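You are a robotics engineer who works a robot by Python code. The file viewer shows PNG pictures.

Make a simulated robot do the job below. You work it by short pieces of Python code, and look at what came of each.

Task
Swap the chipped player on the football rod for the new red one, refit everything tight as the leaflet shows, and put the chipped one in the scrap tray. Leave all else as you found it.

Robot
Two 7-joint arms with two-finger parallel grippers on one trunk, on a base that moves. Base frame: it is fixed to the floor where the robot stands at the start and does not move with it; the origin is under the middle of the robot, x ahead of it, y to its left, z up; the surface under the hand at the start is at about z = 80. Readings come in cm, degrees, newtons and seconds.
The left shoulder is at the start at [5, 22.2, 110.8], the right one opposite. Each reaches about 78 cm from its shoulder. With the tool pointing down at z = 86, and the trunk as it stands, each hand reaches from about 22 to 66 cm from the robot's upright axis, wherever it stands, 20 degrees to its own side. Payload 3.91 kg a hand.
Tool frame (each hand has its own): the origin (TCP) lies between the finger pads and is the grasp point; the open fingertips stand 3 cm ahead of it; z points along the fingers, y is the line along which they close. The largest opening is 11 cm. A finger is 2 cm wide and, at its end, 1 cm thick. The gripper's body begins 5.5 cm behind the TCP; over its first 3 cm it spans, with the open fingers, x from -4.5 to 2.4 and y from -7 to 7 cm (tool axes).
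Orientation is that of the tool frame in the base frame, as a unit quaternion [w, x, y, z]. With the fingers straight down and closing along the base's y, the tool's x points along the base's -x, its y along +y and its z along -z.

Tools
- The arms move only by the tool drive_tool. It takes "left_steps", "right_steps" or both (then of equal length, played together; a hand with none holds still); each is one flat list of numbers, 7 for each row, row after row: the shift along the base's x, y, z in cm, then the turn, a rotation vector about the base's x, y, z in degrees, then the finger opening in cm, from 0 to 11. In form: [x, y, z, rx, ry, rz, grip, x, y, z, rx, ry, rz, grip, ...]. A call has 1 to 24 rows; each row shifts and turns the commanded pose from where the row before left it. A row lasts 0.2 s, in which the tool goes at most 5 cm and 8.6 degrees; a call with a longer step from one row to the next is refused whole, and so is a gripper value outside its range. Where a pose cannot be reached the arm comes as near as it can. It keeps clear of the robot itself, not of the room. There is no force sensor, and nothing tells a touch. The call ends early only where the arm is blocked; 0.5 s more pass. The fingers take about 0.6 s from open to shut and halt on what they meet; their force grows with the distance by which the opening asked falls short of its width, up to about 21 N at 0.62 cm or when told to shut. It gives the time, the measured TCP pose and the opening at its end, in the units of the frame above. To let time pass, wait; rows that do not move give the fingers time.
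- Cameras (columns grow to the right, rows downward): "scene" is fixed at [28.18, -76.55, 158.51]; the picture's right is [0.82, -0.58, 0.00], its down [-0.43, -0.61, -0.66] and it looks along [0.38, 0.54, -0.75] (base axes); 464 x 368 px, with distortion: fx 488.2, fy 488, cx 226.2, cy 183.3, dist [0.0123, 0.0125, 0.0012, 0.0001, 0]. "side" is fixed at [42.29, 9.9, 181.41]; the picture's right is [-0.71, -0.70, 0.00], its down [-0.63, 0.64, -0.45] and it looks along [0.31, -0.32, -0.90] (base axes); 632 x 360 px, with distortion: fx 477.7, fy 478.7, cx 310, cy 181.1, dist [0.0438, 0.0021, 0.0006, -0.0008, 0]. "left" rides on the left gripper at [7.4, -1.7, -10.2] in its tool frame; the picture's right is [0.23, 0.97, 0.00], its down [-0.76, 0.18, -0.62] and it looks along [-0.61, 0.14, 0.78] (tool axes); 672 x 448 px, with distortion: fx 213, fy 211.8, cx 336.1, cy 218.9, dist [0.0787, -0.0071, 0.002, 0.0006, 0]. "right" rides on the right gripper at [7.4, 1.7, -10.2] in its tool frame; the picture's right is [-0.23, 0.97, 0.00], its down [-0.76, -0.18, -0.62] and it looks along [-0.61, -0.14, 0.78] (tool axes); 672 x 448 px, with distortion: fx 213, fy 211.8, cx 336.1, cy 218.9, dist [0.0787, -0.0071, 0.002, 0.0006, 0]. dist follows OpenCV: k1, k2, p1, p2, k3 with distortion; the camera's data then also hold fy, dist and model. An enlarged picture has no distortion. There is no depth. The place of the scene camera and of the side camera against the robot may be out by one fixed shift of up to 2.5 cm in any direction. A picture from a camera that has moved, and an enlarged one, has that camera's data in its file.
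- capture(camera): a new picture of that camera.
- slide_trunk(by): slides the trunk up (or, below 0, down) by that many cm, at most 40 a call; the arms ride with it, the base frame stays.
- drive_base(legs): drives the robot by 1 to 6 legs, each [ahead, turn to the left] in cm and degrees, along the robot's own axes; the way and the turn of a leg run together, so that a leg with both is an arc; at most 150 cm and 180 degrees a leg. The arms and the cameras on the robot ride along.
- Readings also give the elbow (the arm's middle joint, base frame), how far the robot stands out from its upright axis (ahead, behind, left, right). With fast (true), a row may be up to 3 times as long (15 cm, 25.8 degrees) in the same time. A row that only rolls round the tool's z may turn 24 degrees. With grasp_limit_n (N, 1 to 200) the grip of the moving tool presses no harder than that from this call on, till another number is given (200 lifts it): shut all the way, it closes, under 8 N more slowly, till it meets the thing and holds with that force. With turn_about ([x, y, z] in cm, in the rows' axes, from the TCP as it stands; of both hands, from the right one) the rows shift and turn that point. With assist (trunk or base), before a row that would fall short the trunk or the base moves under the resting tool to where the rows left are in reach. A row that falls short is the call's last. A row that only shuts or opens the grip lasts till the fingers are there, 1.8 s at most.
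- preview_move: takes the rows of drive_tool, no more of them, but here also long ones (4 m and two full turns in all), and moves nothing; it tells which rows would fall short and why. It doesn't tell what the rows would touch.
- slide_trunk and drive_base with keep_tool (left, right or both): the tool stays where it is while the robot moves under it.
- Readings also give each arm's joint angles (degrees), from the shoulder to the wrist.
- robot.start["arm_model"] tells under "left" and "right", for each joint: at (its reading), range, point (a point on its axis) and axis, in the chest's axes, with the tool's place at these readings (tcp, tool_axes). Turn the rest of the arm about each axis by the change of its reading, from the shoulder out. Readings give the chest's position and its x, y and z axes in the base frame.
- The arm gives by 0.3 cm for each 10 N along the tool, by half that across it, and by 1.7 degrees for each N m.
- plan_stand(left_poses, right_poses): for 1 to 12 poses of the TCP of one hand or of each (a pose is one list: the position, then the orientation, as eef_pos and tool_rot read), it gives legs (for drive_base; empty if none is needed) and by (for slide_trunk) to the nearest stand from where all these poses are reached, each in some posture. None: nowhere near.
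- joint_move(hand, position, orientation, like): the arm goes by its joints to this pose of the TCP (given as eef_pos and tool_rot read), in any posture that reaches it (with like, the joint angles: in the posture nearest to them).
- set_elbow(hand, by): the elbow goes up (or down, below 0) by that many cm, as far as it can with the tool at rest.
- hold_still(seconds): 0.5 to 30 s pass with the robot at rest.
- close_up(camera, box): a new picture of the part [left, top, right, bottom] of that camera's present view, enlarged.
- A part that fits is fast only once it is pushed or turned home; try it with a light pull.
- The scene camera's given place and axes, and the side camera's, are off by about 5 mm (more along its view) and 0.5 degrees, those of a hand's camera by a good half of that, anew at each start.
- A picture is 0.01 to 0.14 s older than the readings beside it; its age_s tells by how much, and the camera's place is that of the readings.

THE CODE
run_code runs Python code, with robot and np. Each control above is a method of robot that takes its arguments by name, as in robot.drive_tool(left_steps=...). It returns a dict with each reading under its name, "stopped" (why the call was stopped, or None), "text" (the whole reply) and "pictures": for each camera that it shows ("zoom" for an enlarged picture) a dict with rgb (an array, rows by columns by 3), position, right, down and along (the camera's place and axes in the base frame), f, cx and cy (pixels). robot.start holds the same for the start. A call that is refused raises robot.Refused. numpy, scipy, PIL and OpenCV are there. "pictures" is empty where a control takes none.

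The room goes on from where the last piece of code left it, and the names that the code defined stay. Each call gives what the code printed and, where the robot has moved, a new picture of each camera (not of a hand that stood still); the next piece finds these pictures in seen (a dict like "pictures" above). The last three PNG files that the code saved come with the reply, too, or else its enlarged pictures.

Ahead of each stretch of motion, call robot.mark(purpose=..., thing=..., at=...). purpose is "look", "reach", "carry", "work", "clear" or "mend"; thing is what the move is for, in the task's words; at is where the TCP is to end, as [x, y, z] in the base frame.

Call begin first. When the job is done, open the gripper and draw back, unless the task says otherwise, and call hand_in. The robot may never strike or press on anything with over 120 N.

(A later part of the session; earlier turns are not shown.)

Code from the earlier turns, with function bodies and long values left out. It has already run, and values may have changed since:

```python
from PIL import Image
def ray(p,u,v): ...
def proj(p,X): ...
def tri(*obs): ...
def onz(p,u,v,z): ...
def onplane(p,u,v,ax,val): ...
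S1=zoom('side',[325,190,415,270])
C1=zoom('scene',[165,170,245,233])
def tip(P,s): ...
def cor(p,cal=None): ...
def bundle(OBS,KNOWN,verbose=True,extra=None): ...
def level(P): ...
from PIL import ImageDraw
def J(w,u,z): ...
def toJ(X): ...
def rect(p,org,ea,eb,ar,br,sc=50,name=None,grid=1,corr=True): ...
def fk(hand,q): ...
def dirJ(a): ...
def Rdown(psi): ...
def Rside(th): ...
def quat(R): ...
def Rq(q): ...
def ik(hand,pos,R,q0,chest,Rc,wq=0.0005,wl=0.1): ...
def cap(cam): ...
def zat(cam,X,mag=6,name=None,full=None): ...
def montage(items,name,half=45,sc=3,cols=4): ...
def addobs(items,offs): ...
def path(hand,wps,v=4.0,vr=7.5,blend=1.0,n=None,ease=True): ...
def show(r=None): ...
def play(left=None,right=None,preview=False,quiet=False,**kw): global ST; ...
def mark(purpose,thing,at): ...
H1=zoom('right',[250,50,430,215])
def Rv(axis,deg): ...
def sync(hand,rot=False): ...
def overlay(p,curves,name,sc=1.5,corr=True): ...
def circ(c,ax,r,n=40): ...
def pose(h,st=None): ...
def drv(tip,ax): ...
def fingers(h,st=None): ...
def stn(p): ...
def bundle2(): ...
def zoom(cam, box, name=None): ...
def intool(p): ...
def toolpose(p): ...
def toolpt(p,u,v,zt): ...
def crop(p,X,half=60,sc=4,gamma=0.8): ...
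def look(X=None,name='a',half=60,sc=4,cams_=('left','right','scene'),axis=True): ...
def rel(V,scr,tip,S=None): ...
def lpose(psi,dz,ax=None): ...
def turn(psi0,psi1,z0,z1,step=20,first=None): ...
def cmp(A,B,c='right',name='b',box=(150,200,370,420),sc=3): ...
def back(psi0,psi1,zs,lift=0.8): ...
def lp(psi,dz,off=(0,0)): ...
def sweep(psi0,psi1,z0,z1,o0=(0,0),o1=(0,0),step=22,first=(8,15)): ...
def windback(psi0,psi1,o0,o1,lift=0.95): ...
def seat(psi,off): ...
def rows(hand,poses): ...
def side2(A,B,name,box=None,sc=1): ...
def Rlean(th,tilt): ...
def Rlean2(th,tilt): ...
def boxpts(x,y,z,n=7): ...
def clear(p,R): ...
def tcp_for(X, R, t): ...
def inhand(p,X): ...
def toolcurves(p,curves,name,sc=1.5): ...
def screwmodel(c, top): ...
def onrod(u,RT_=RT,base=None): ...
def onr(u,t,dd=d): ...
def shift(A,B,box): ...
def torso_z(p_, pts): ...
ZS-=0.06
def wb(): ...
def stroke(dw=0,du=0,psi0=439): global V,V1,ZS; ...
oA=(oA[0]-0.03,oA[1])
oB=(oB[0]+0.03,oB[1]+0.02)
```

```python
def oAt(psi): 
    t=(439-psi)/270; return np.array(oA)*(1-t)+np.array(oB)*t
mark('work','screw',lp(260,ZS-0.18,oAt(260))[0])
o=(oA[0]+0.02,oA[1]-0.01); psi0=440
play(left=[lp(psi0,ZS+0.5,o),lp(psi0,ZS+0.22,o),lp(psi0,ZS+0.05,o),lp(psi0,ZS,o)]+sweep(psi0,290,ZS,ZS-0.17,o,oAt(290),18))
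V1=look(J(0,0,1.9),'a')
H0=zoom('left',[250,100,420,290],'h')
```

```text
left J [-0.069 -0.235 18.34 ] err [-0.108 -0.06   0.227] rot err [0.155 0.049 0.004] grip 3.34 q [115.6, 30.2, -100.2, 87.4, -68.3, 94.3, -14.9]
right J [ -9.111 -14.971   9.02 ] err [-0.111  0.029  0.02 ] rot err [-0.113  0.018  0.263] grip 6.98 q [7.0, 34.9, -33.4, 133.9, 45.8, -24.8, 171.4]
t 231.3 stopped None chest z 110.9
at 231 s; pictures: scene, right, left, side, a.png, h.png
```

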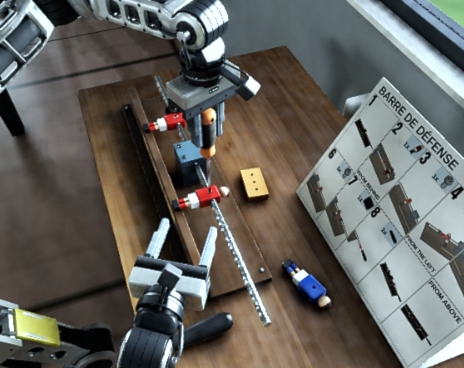

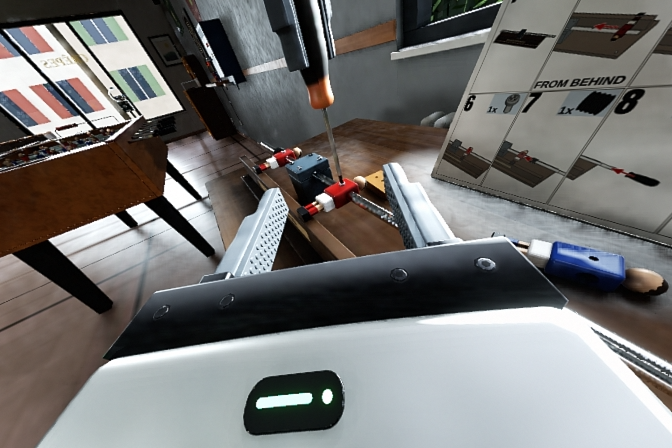

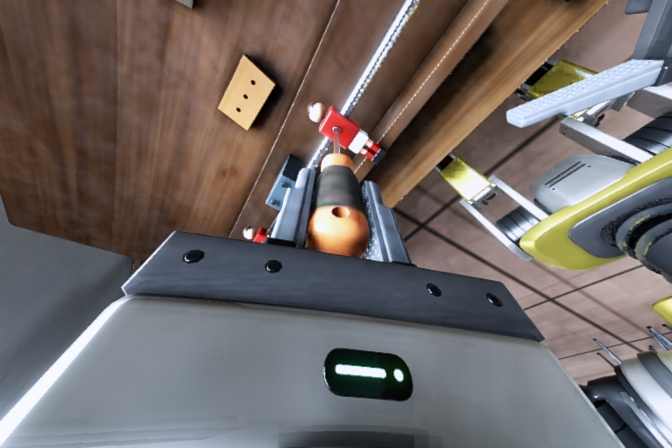

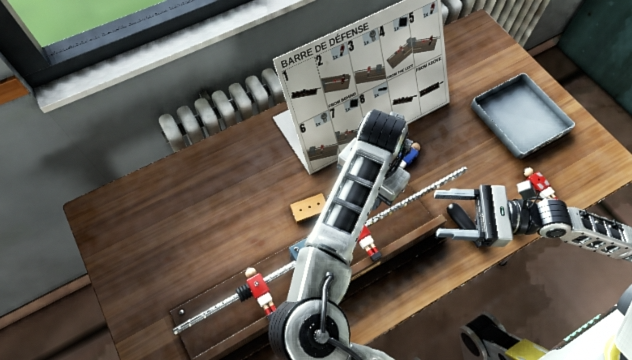

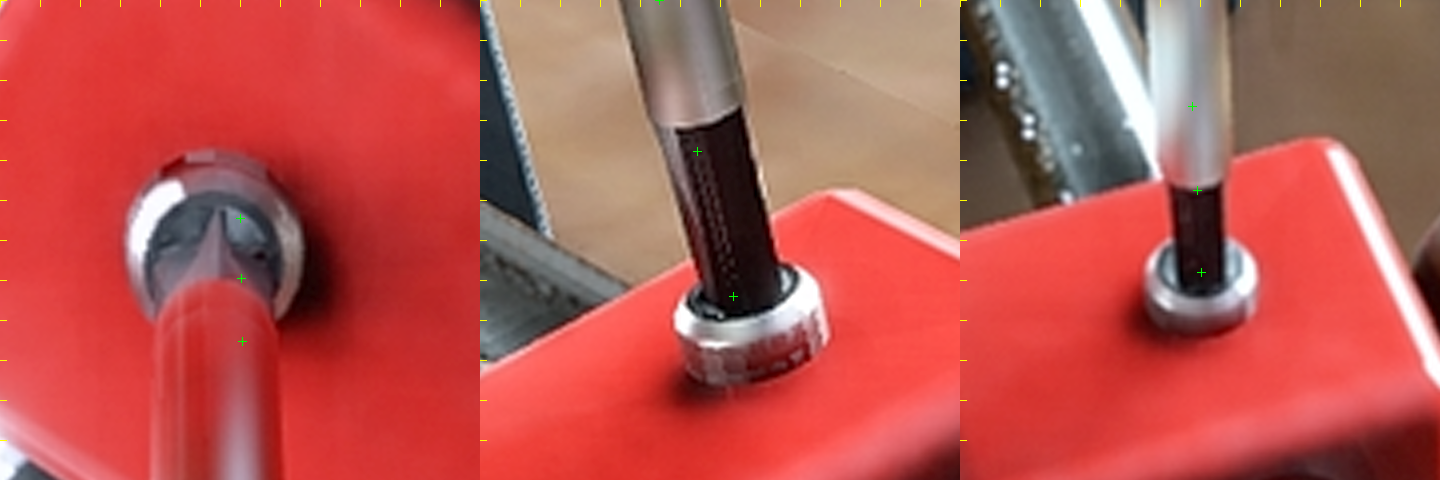

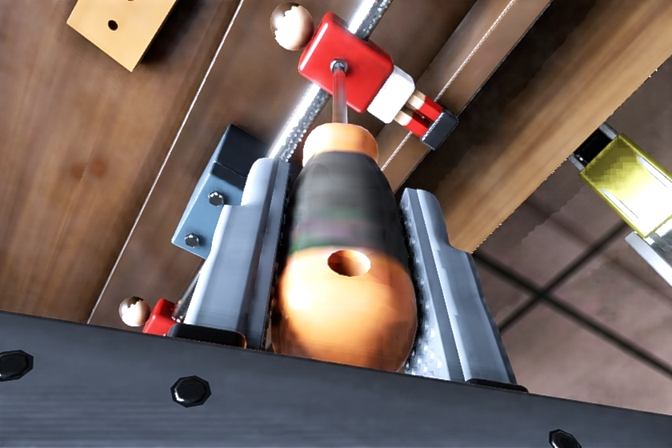

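```python
def turn(p0,p1,z,step=8):
    n=int(np.ceil(abs(p1-p0)/step))
    play(left=[lp(p,z,oAt(p)) for p in np.linspace(p0,p1,n+1)[1:]])
    global V1,H1
    V1=look(J(0,0,1.9),'a'); H1=zoom('left',[250,100,420,290],'h')
mark('work','screw',lp(245,ZS-0.22,oAt(245))[0])
turn(290,245,ZS-0.22)
```

```text
left J [-0.105 -0.256 18.34 ] err [-0.097 -0.112  0.277] rot err [ 0.249  0.06  -0.246] grip 3.34 q [112.5, 30.6, -95.8, 87.6, -71.1, 96.8, -59.0]
right J [ -9.111 -14.971   9.02 ] err [-0.111  0.029  0.02 ] rot err [-0.048  0.066  0.339] grip 6.98 q [6.9, 34.9, -33.5, 133.8, 45.8, -24.6, 171.3]
t 232.9 stopped None chest z 110.96
at 233 s; pictures: scene, right, left, side, a.png, h.png
```

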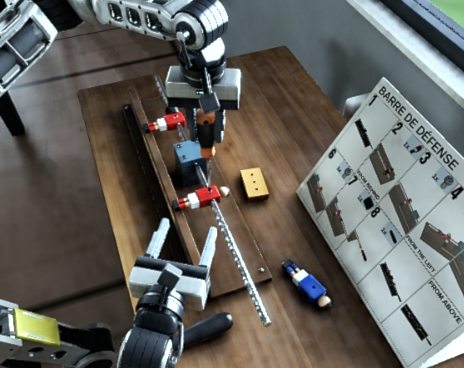

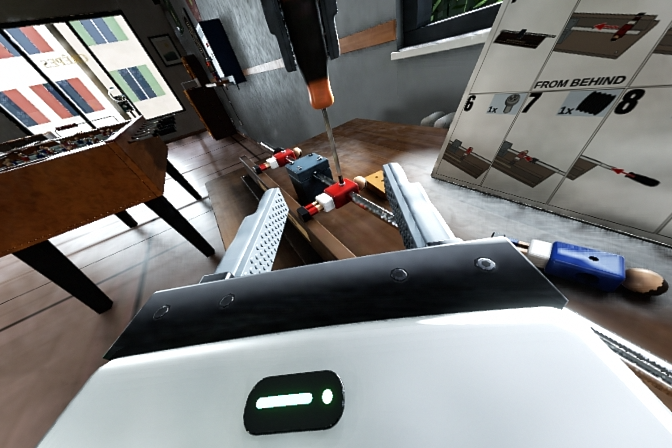

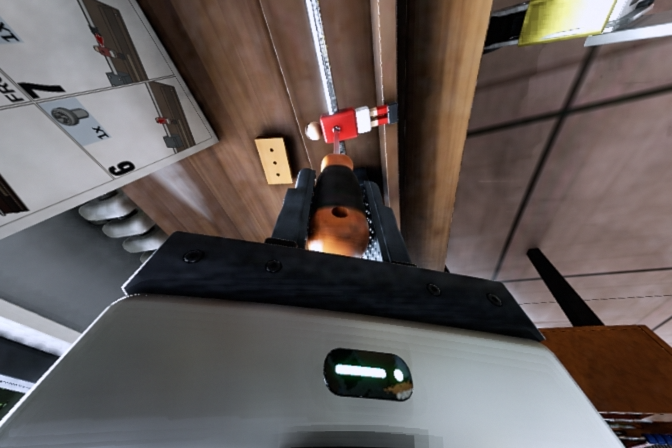

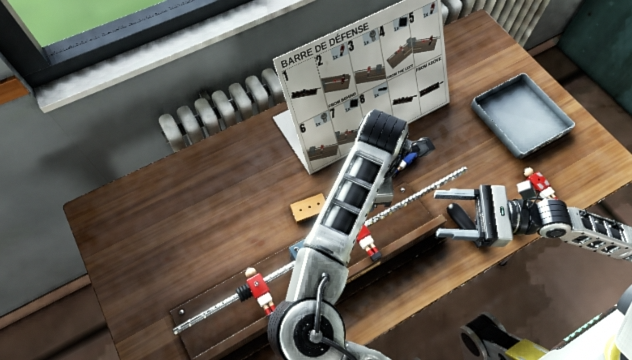

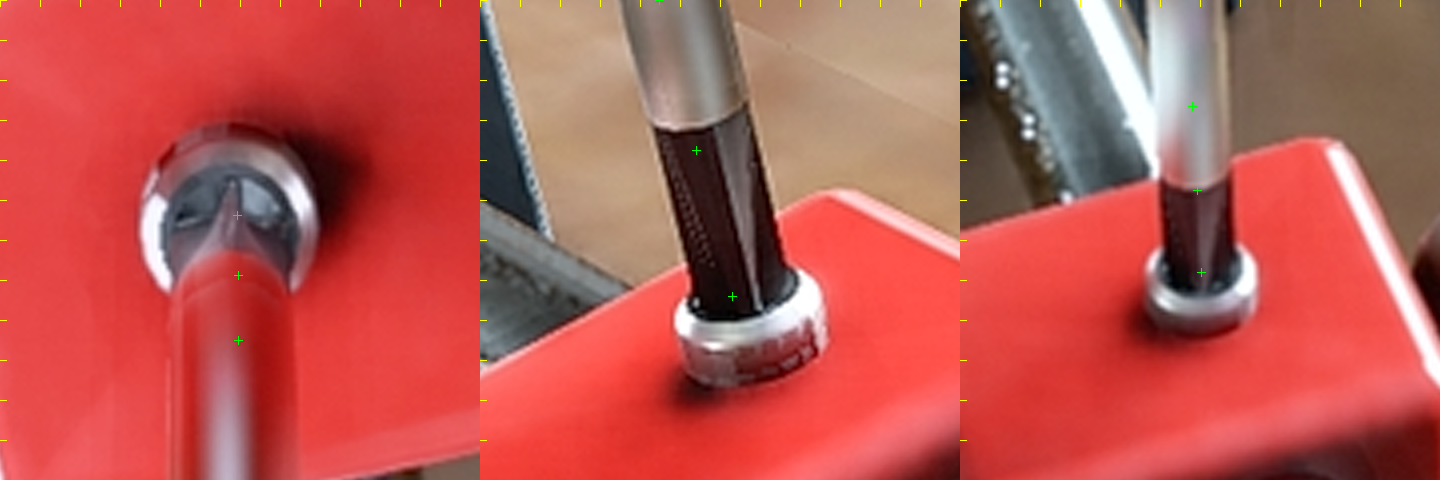

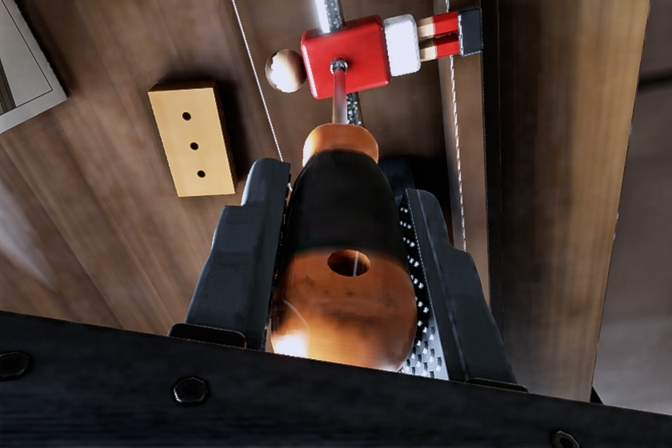

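```python
Vprev=V1
mark('work','screw',lp(205,ZS-0.24,oAt(205))[0])
turn(245,205,ZS-0.24)
```

```text
left J [-0.044 -0.136 18.35 ] err [-0.024 -0.051  0.307] rot err [-0.039  0.108  0.158] grip 3.34 q [110.3, 31.0, -92.6, 87.6, -72.8, 98.6, -98.4]
right J [ -9.113 -14.961   9.04 ] err [-0.113  0.039  0.04 ] rot err [-0.048  0.066  0.339] grip 6.98 q [7.0, 34.9, -33.4, 133.8, 45.8, -24.7, 171.4]
t 234.3 stopped None chest z 110.93
at 234 s; pictures: scene, right, left, side, a.png, h.png
```

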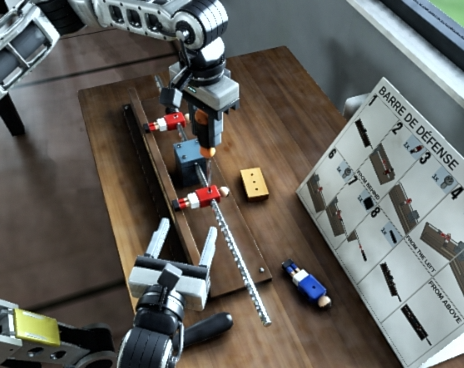

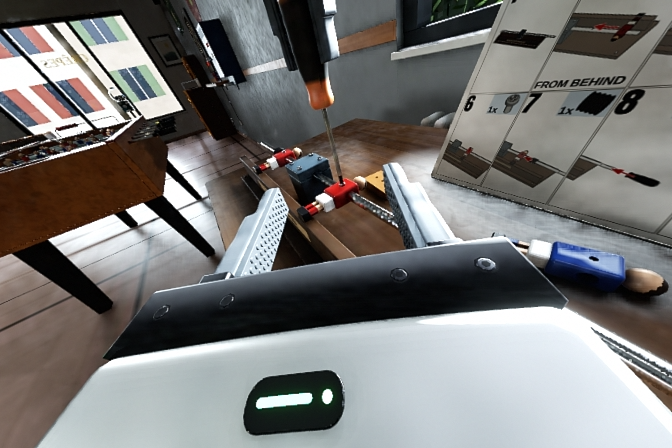

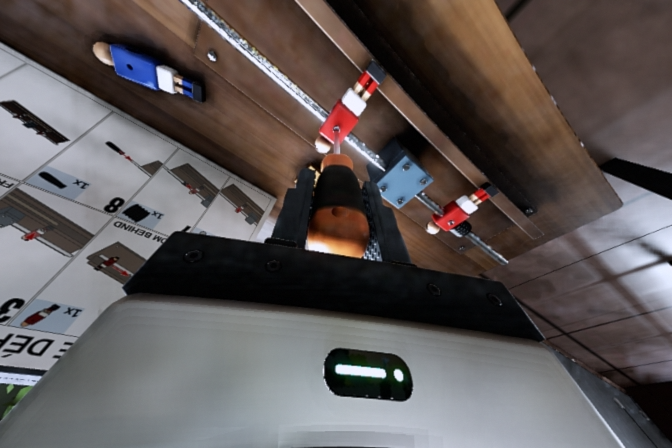

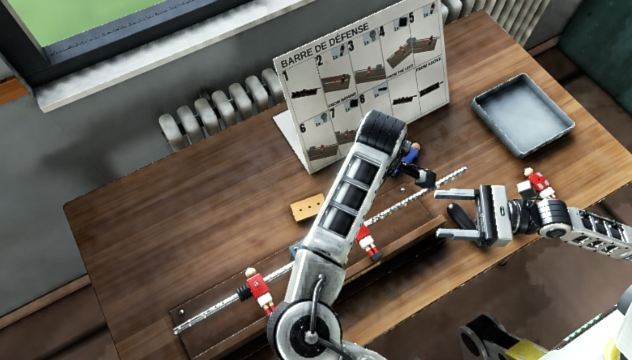

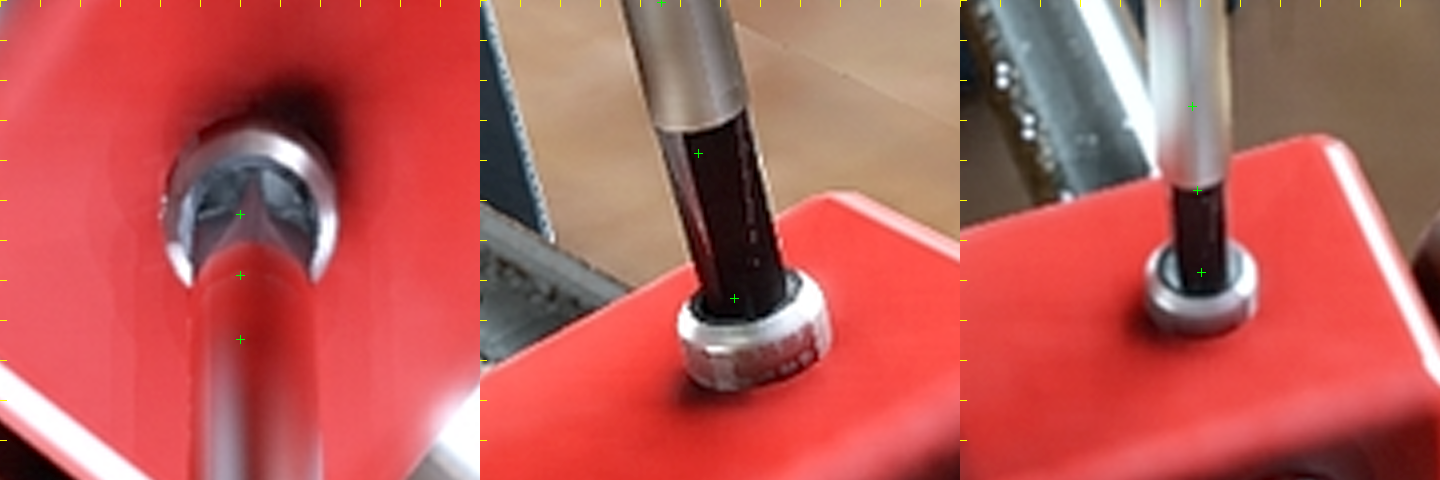

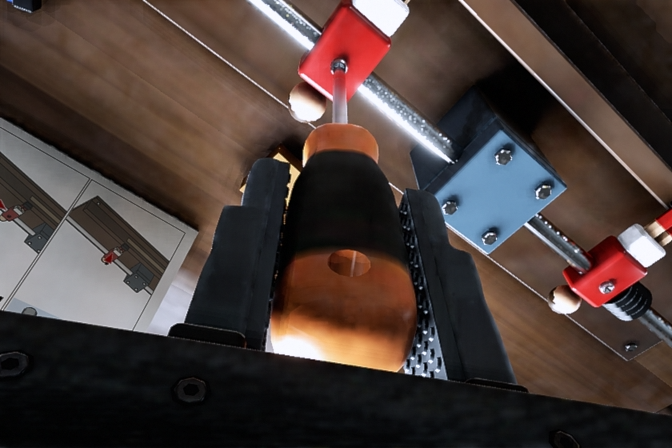

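```python
Vprev=V1
mark('work','screw',lp(169,ZS-0.25,oAt(169))[0])
turn(205,169,ZS-0.25)
```

```text
left J [-0.045 -0.094 18.35 ] err [-0.047 -0.067  0.317] rot err [0.    0.    0.045] grip 3.34 q [108.6, 31.1, -90.1, 87.6, -74.3, 100.0, -133.8]
right J [ -9.111 -14.971   9.03 ] err [-0.111  0.029  0.03 ] rot err [-0.066 -0.048  0.083] grip 6.98 q [7.0, 34.9, -33.4, 133.9, 45.8, -24.8, 171.4]
t 235.7 stopped None chest z 110.9
at 236 s; pictures: scene, left, side, a.png, h.png
```

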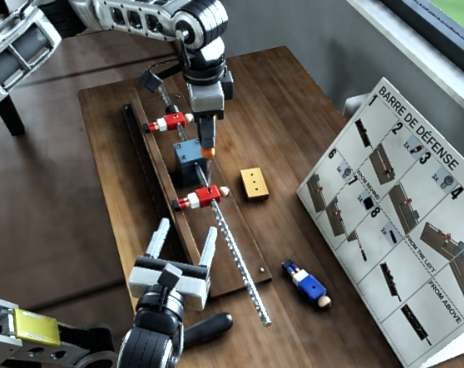

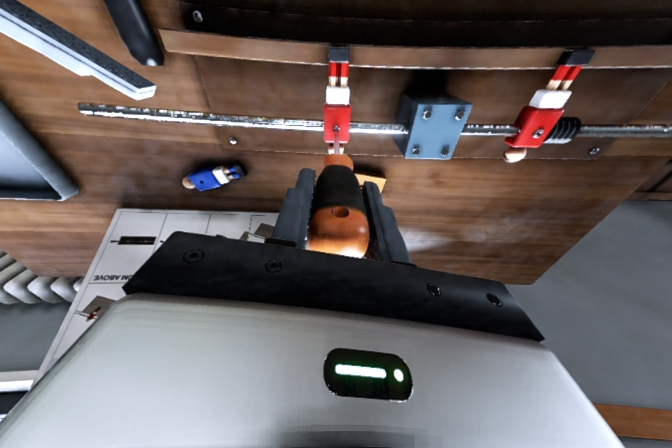

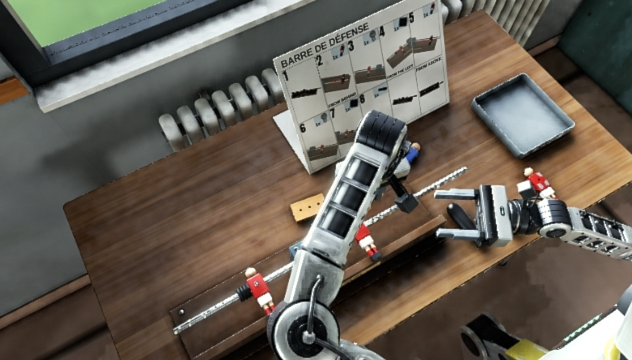

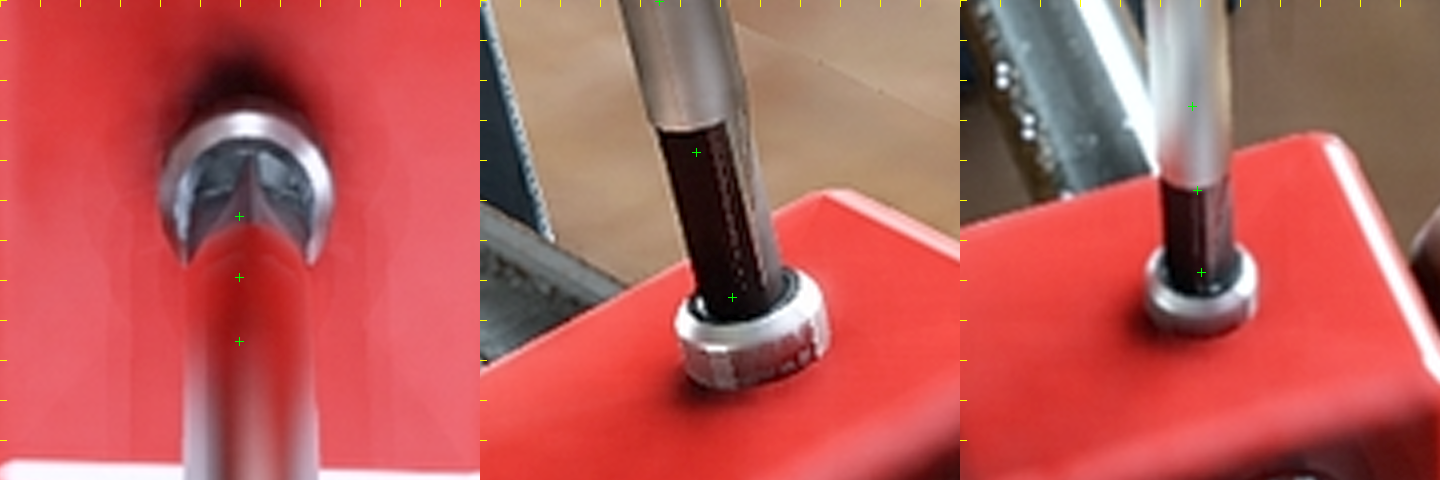

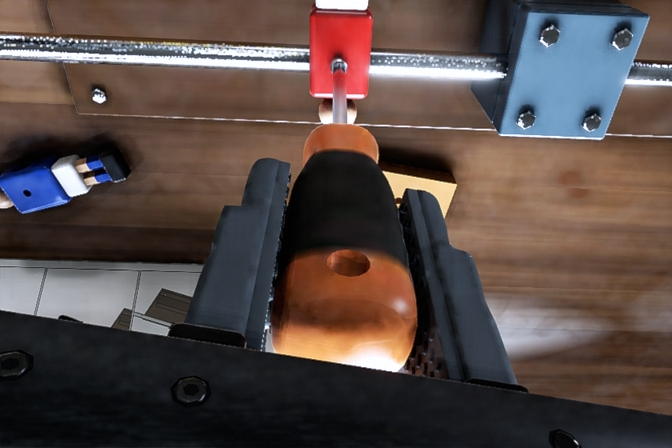

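```python
Vprev=V1
mark('work','screw',lp(145,ZS-0.25,oAt(160))[0])
play(left=[lp(p,ZS-0.26,oAt(max(p,155))) for p in (163,157,151,145)])
V1=look(J(0,0,1.9),'a'); H1=zoom('left',[250,100,420,290],'h')
```

```text
left J [-0.005 -0.011 18.34 ] err [-0.036 -0.011  0.317] rot err [-0.153 -0.206  0.005] grip 3.34 q [106.9, 31.2, -87.7, 87.8, -75.7, 101.4, -157.6]
right J [ -9.111 -14.971   9.03 ] err [-0.111  0.029  0.03 ] rot err [-0.226  0.036  0.309] grip 6.98 q [7.0, 34.9, -33.4, 133.9, 45.8, -24.8, 171.4]
t 237.1 stopped None chest z 110.9
at 237 s; pictures: scene, left, side, a.png, h.png
```

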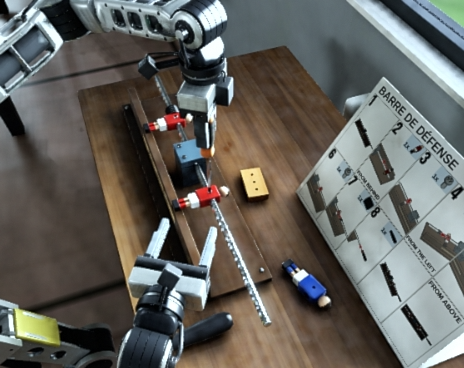

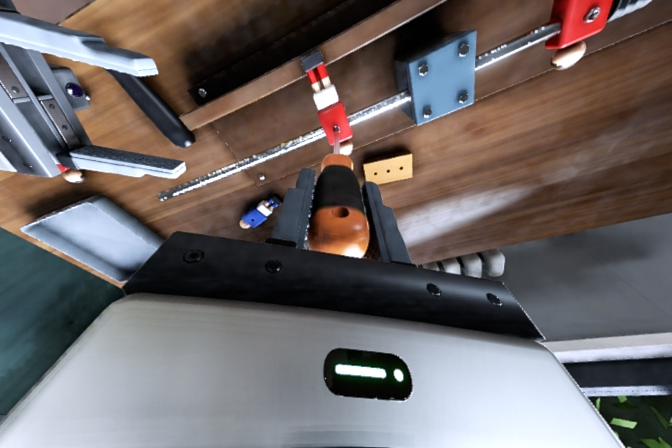

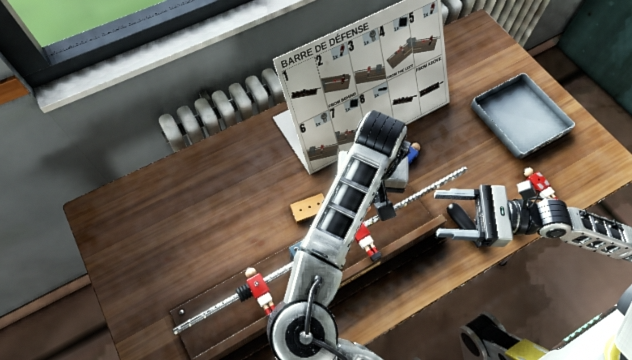

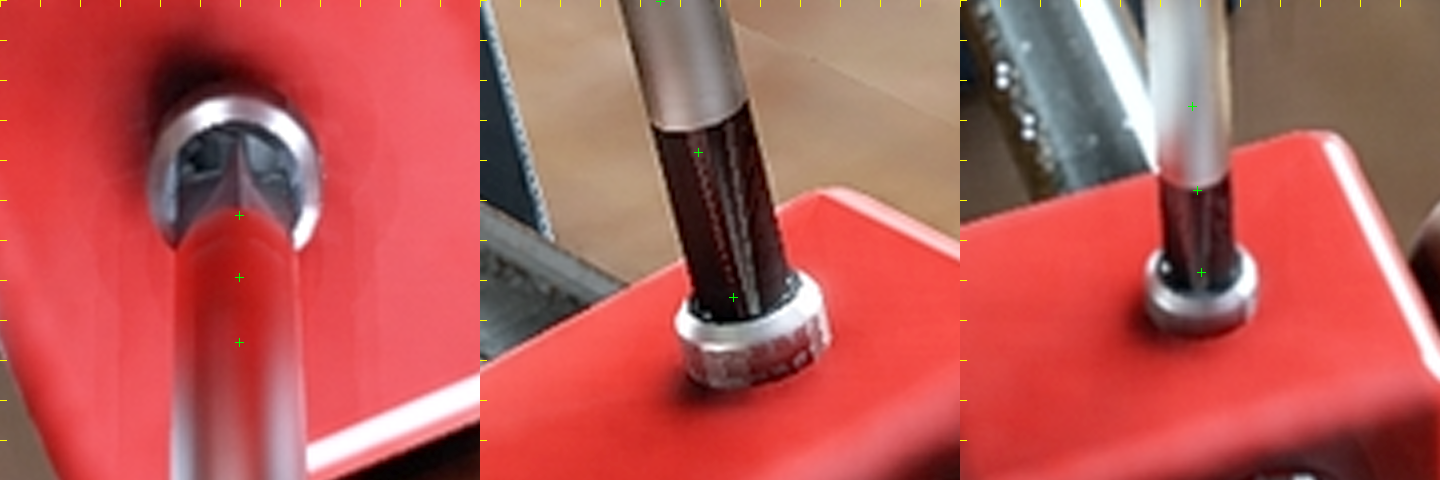

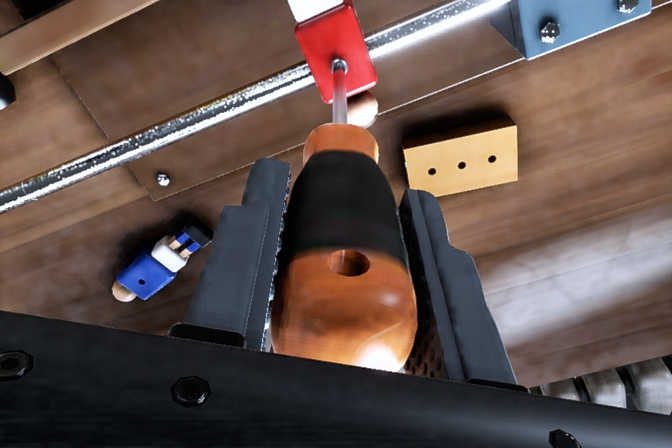

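```python
ZS=1.03
mark('work','screw',lp(326,ZS+0.72,oAt(326))[0])
o0=oAt(155); o1=oAt(326)
play(left=[lp(145,ZS+0.1,o0),lp(145,ZS+0.45,o0),lp(145,ZS+0.8,o0)]+sweep(145,326,ZS+0.8,ZS+0.8,o0,o1,23.5,(8,))+[lp(326,ZS+0.72,o1)])
V=look(J(0,0,1.9),'b')
```

```text
left J [ 0.082 -0.143 18.97 ] err [0.004 0.022 0.02 ] rot err [-0.113  0.019 -0.33 ] grip 3.34 q [119.5, 29.5, -105.0, 87.0, -64.7, 91.8, 19.3]
right J [ -9.072 -14.961   9.01 ] err [-0.072  0.039  0.01 ] rot err [-0.113  0.018  0.263] grip 6.98 q [6.9, 34.9, -33.5, 133.8, 45.8, -24.6, 171.3]
t 240.0 stopped None chest z 110.99
at 240 s; pictures: scene, right, left, side, b.png
```

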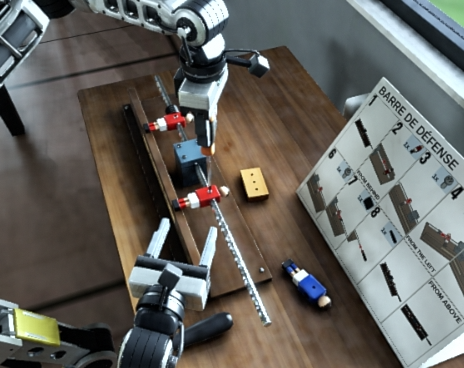

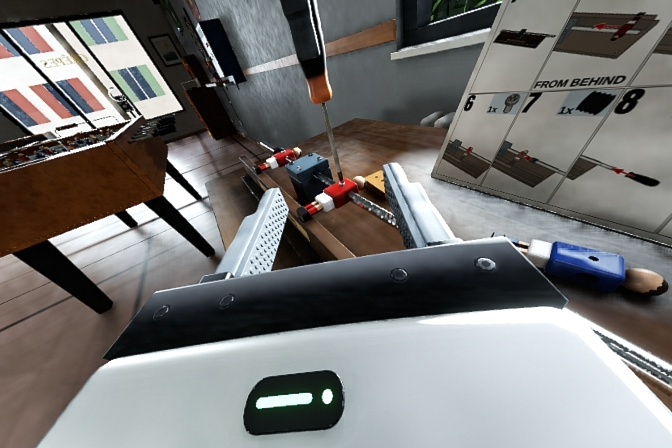

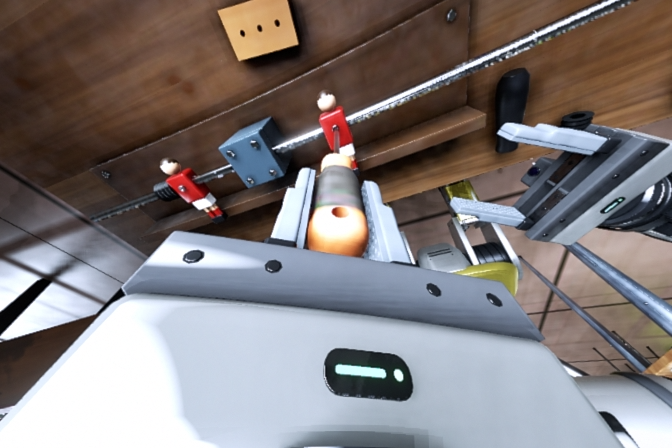

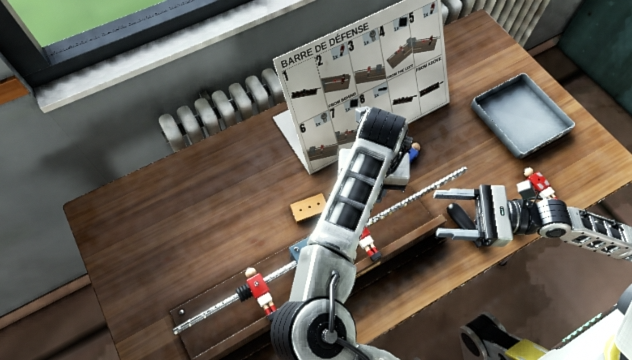

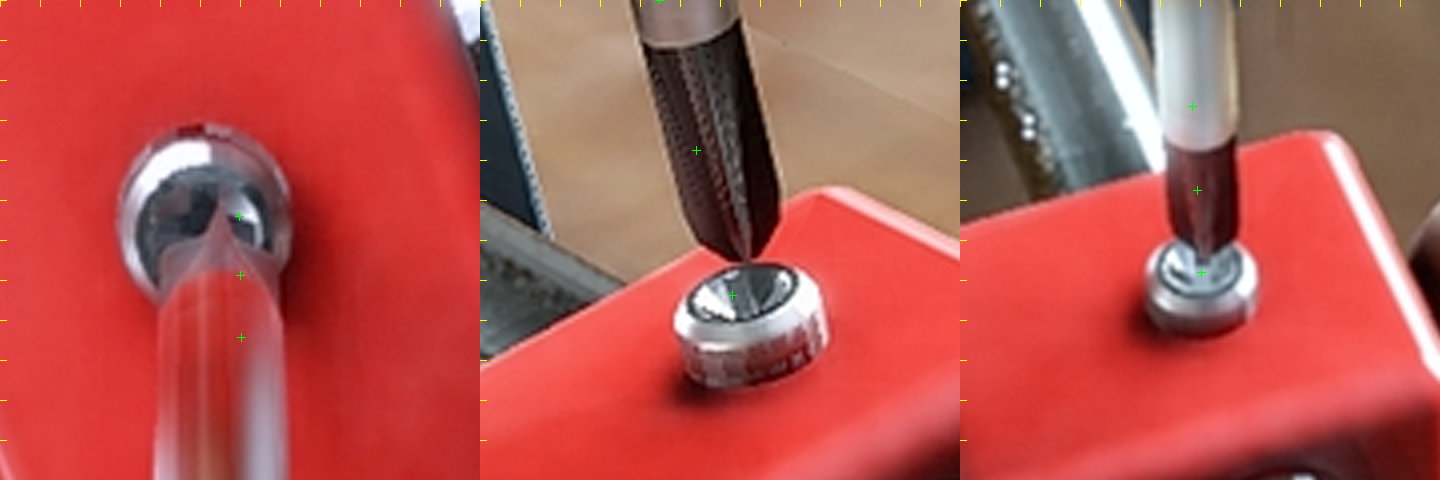

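```python
o=oAt(326)+np.array([-0.035,0.05])
mark('work','screw',lp(278,ZS-0.2,o)[0])
play(left=[lp(326,ZS+0.5,o),lp(326,ZS+0.22,o),lp(326,ZS+0.05,o),lp(326,ZS-0.1,o)]+[lp(p,ZS-0.2,o) for p in (318,310,302,294,286,278)])
V1=look(J(0,0,1.9),'a'); H1=zoom('left',[250,100,420,290],'h')
```

```text
left J [-0.178 -0.099 18.34 ] err [-0.154  0.03   0.31 ] rot err [ 0.065 -0.318  0.327] grip 3.34 q [115.7, 30.6, -100.2, 88.0, -68.4, 93.9, -26.5]
right J [ -9.12  -14.974   9.04 ] err [-0.12   0.026  0.04 ] rot err [-0.113  0.018  0.263] grip 6.98 q [7.0, 34.9, -33.4, 133.8, 45.8, -24.7, 171.4]
t 242.5 stopped None chest z 110.83
at 242 s; pictures: scene, right, left, side, a.png, h.png
```

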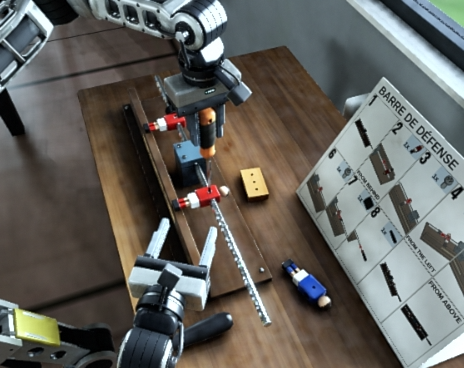

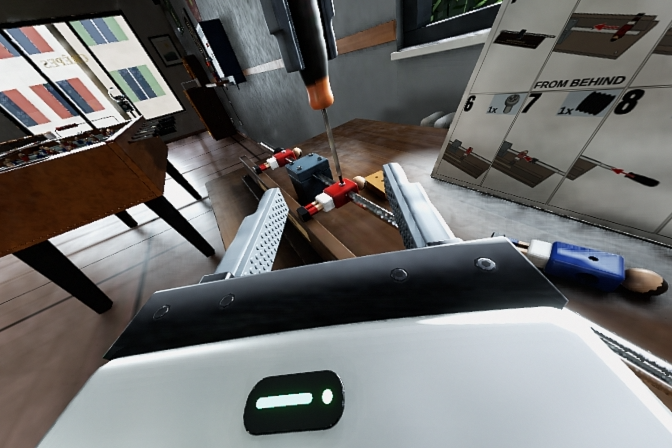

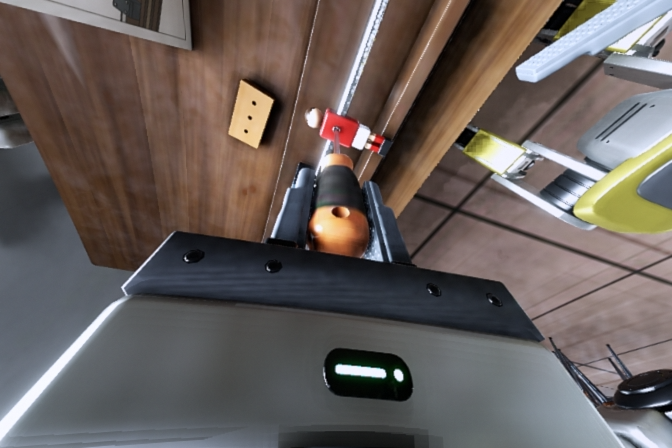

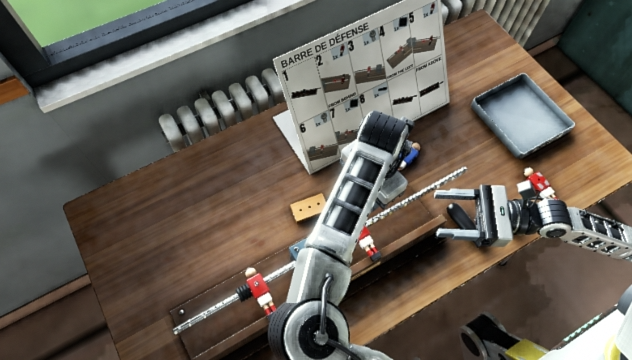

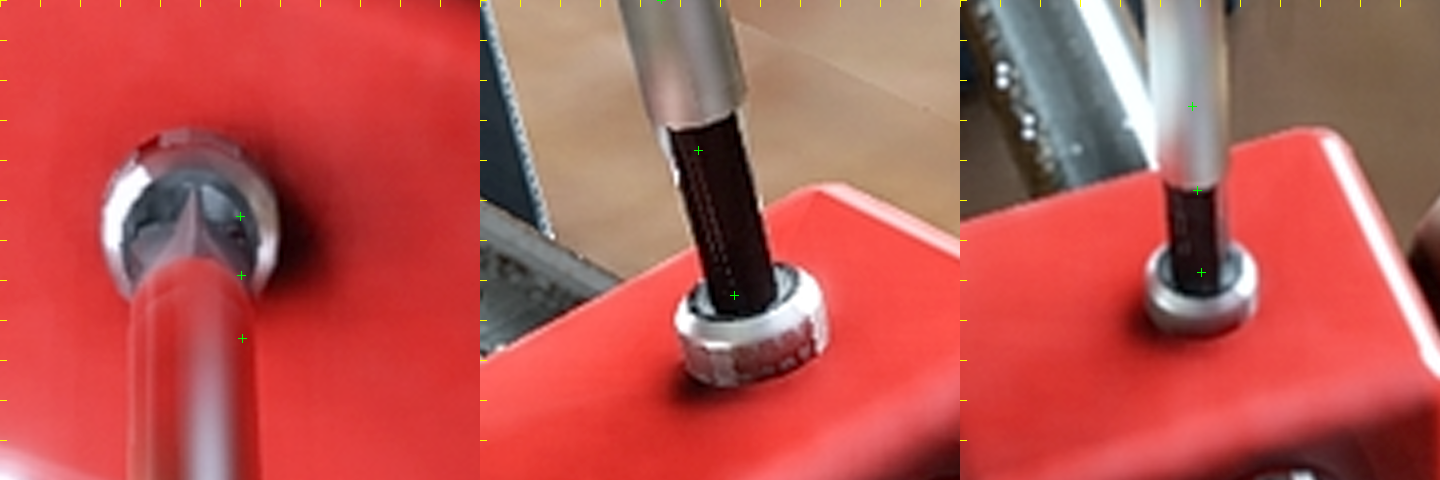

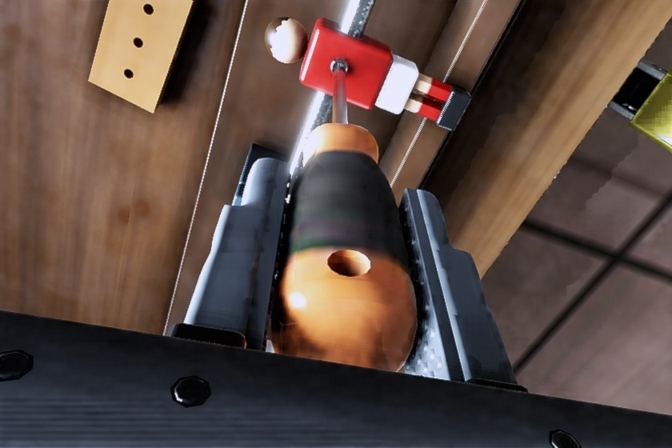

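```python
C1n=zoom('scene',[165,170,245,233],'t'); S1n=zoom('side',[325,190,415,270],'t')
A=C1['rgb'];B=C1n['rgb']; print(A.shape,B.shape)
Image.fromarray(np.hstack([A,B])).resize((A.shape[1]*2*3//2,A.shape[0]*3//2),Image.LANCZOS).save('c1.png')
A=S1['rgb'];B=S1n['rgb']
Image.fromarray(np.hstack([A,B])).resize((A.shape[1]*2*3//2,A.shape[0]*3//2),Image.LANCZOS).save('s1.png')
Rz=zoom('right',[290,160,390,230],'r')
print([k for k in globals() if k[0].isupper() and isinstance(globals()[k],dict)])
```

```text
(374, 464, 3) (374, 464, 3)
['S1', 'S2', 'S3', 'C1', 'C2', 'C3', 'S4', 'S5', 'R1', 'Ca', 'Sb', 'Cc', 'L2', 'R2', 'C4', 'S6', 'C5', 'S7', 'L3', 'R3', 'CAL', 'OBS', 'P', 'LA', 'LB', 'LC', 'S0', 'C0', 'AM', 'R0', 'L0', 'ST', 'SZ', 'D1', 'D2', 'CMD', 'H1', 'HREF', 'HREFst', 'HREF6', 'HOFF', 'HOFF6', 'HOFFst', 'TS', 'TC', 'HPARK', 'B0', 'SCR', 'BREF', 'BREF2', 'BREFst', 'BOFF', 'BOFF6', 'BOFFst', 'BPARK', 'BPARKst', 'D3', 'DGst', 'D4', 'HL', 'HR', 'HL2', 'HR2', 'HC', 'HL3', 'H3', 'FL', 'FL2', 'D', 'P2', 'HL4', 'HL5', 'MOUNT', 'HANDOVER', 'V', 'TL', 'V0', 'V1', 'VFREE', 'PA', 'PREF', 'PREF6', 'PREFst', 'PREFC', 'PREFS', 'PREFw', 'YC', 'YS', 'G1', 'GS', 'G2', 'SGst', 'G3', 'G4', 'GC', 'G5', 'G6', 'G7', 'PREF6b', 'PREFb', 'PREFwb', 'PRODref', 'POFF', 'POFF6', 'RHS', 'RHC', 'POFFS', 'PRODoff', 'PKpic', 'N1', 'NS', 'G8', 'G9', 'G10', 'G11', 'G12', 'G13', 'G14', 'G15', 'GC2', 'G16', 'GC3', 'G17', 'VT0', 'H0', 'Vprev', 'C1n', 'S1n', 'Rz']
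at 242 s; pictures: c1.png, s1.png, r.png
```

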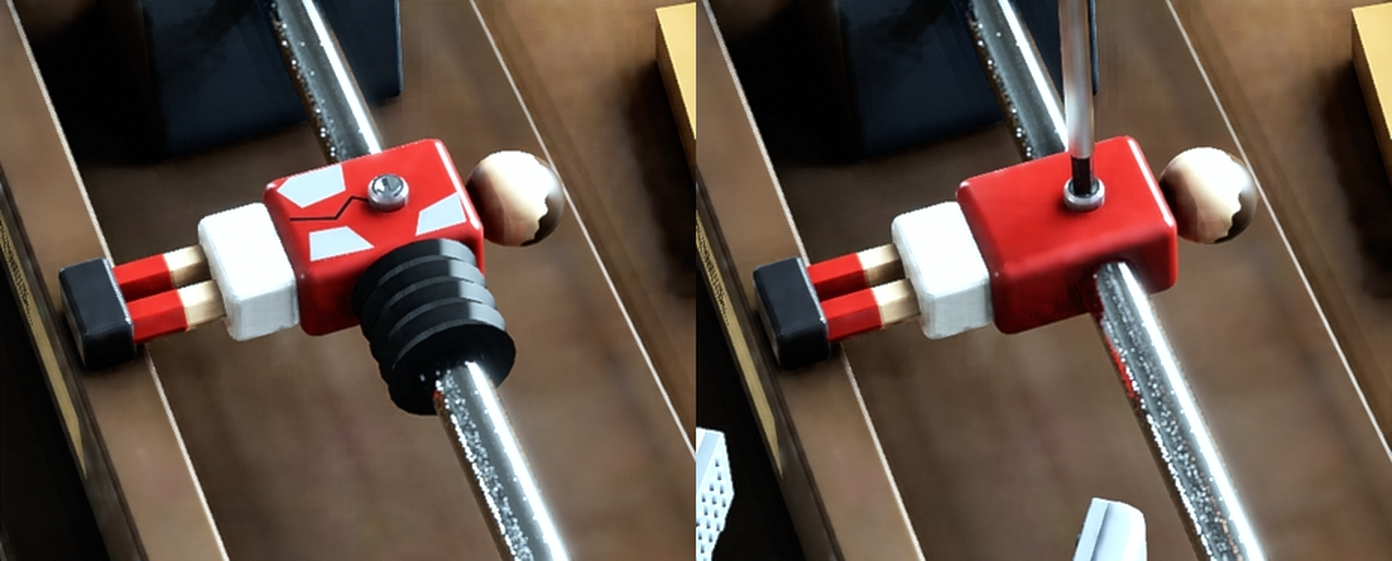

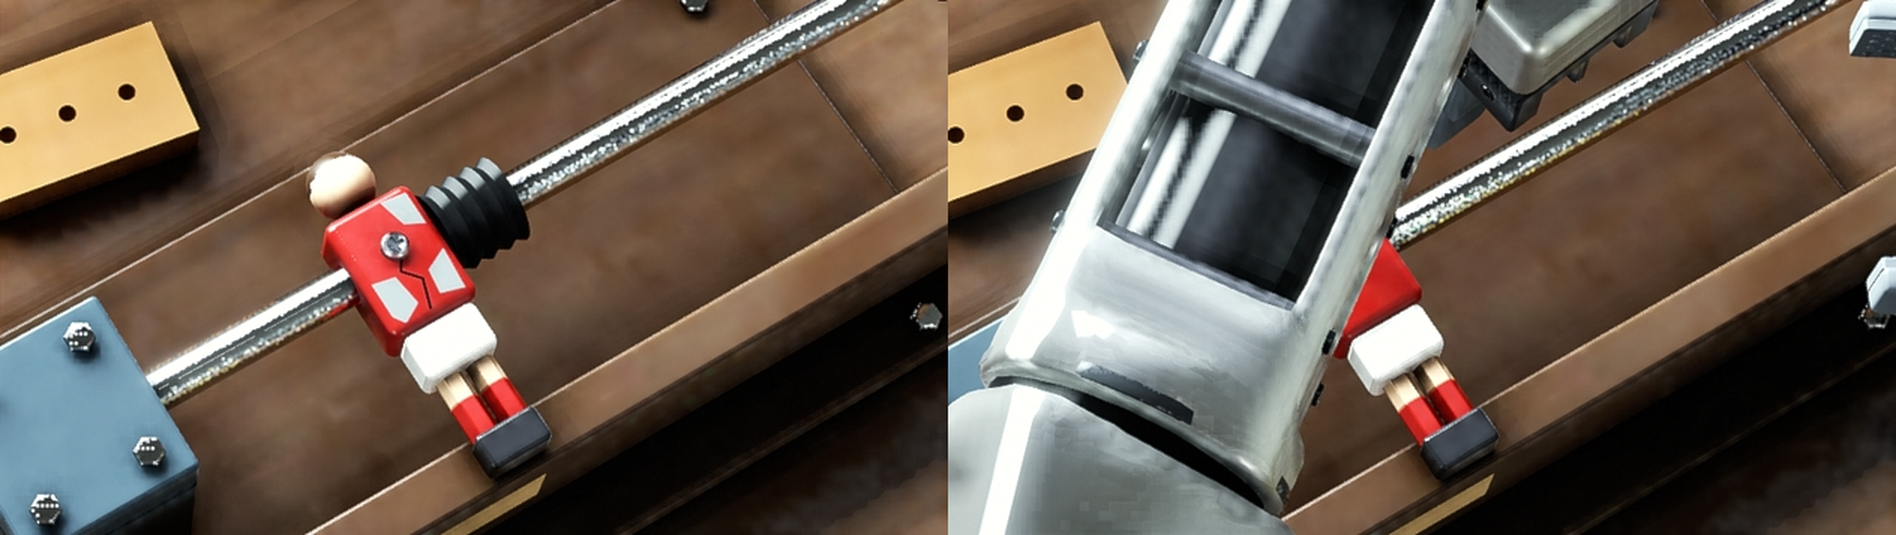

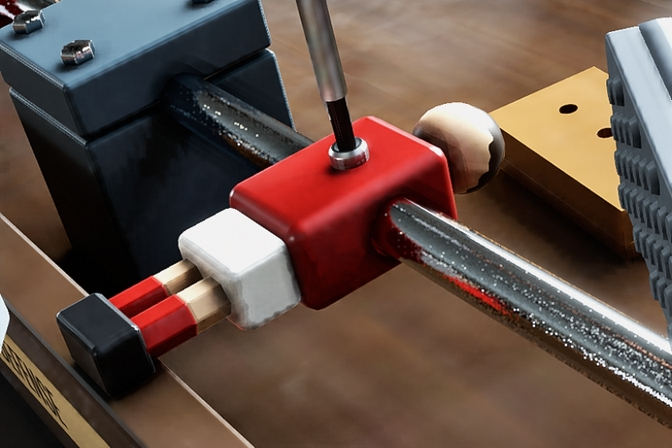

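```python
def big(p,c,h=40,sc=8):
    I=Image.fromarray(p['rgb']).crop((c[0]-h,c[1]-h,c[0]+h,c[1]+h)).resize((2*h*sc,2*h*sc),Image.BICUBIC)
    d=ImageDraw.Draw(I,'RGBA')
    for t in range(0,2*h*sc,40): d.line([(0,t),(2*h*sc,t)],fill=(255,255,0,70)); d.line([(t,0),(t,2*h*sc)],fill=(255,255,0,70))
    return np.array(I)
Image.fromarray(np.hstack([big(C1,(262,125)),big(C1n,(262,125))])).save('c1.png')
for k in ['V0','VFREE','VT0','TL']:
    v=globals()[k]; print(k,list(v.keys())[:8])
ims=[]
for k in ['V0','VFREE','VT0']:
    v=globals()[k]
    if 'scene' in v: ims.append(np.hstack([v[c]['rgb'] for c in ('left','right','scene') if c in v]))
print([i.shape for i in ims])
if ims: Image.fromarray(np.vstack([i for i in ims if i.shape==ims[0].shape])).save('v.png')
```

```text
V0 ['left', 'right', 'scene']
VFREE ['left', 'right', 'scene']
VT0 ['left', 'right', 'scene']
TL ['position', 'right', 'down', 'along', 'f', 'cx', 'cy', 'age_s']
[(480, 1440, 3), (480, 1440, 3), (480, 1440, 3)]
at 242 s; pictures: c1.png, v.png
```

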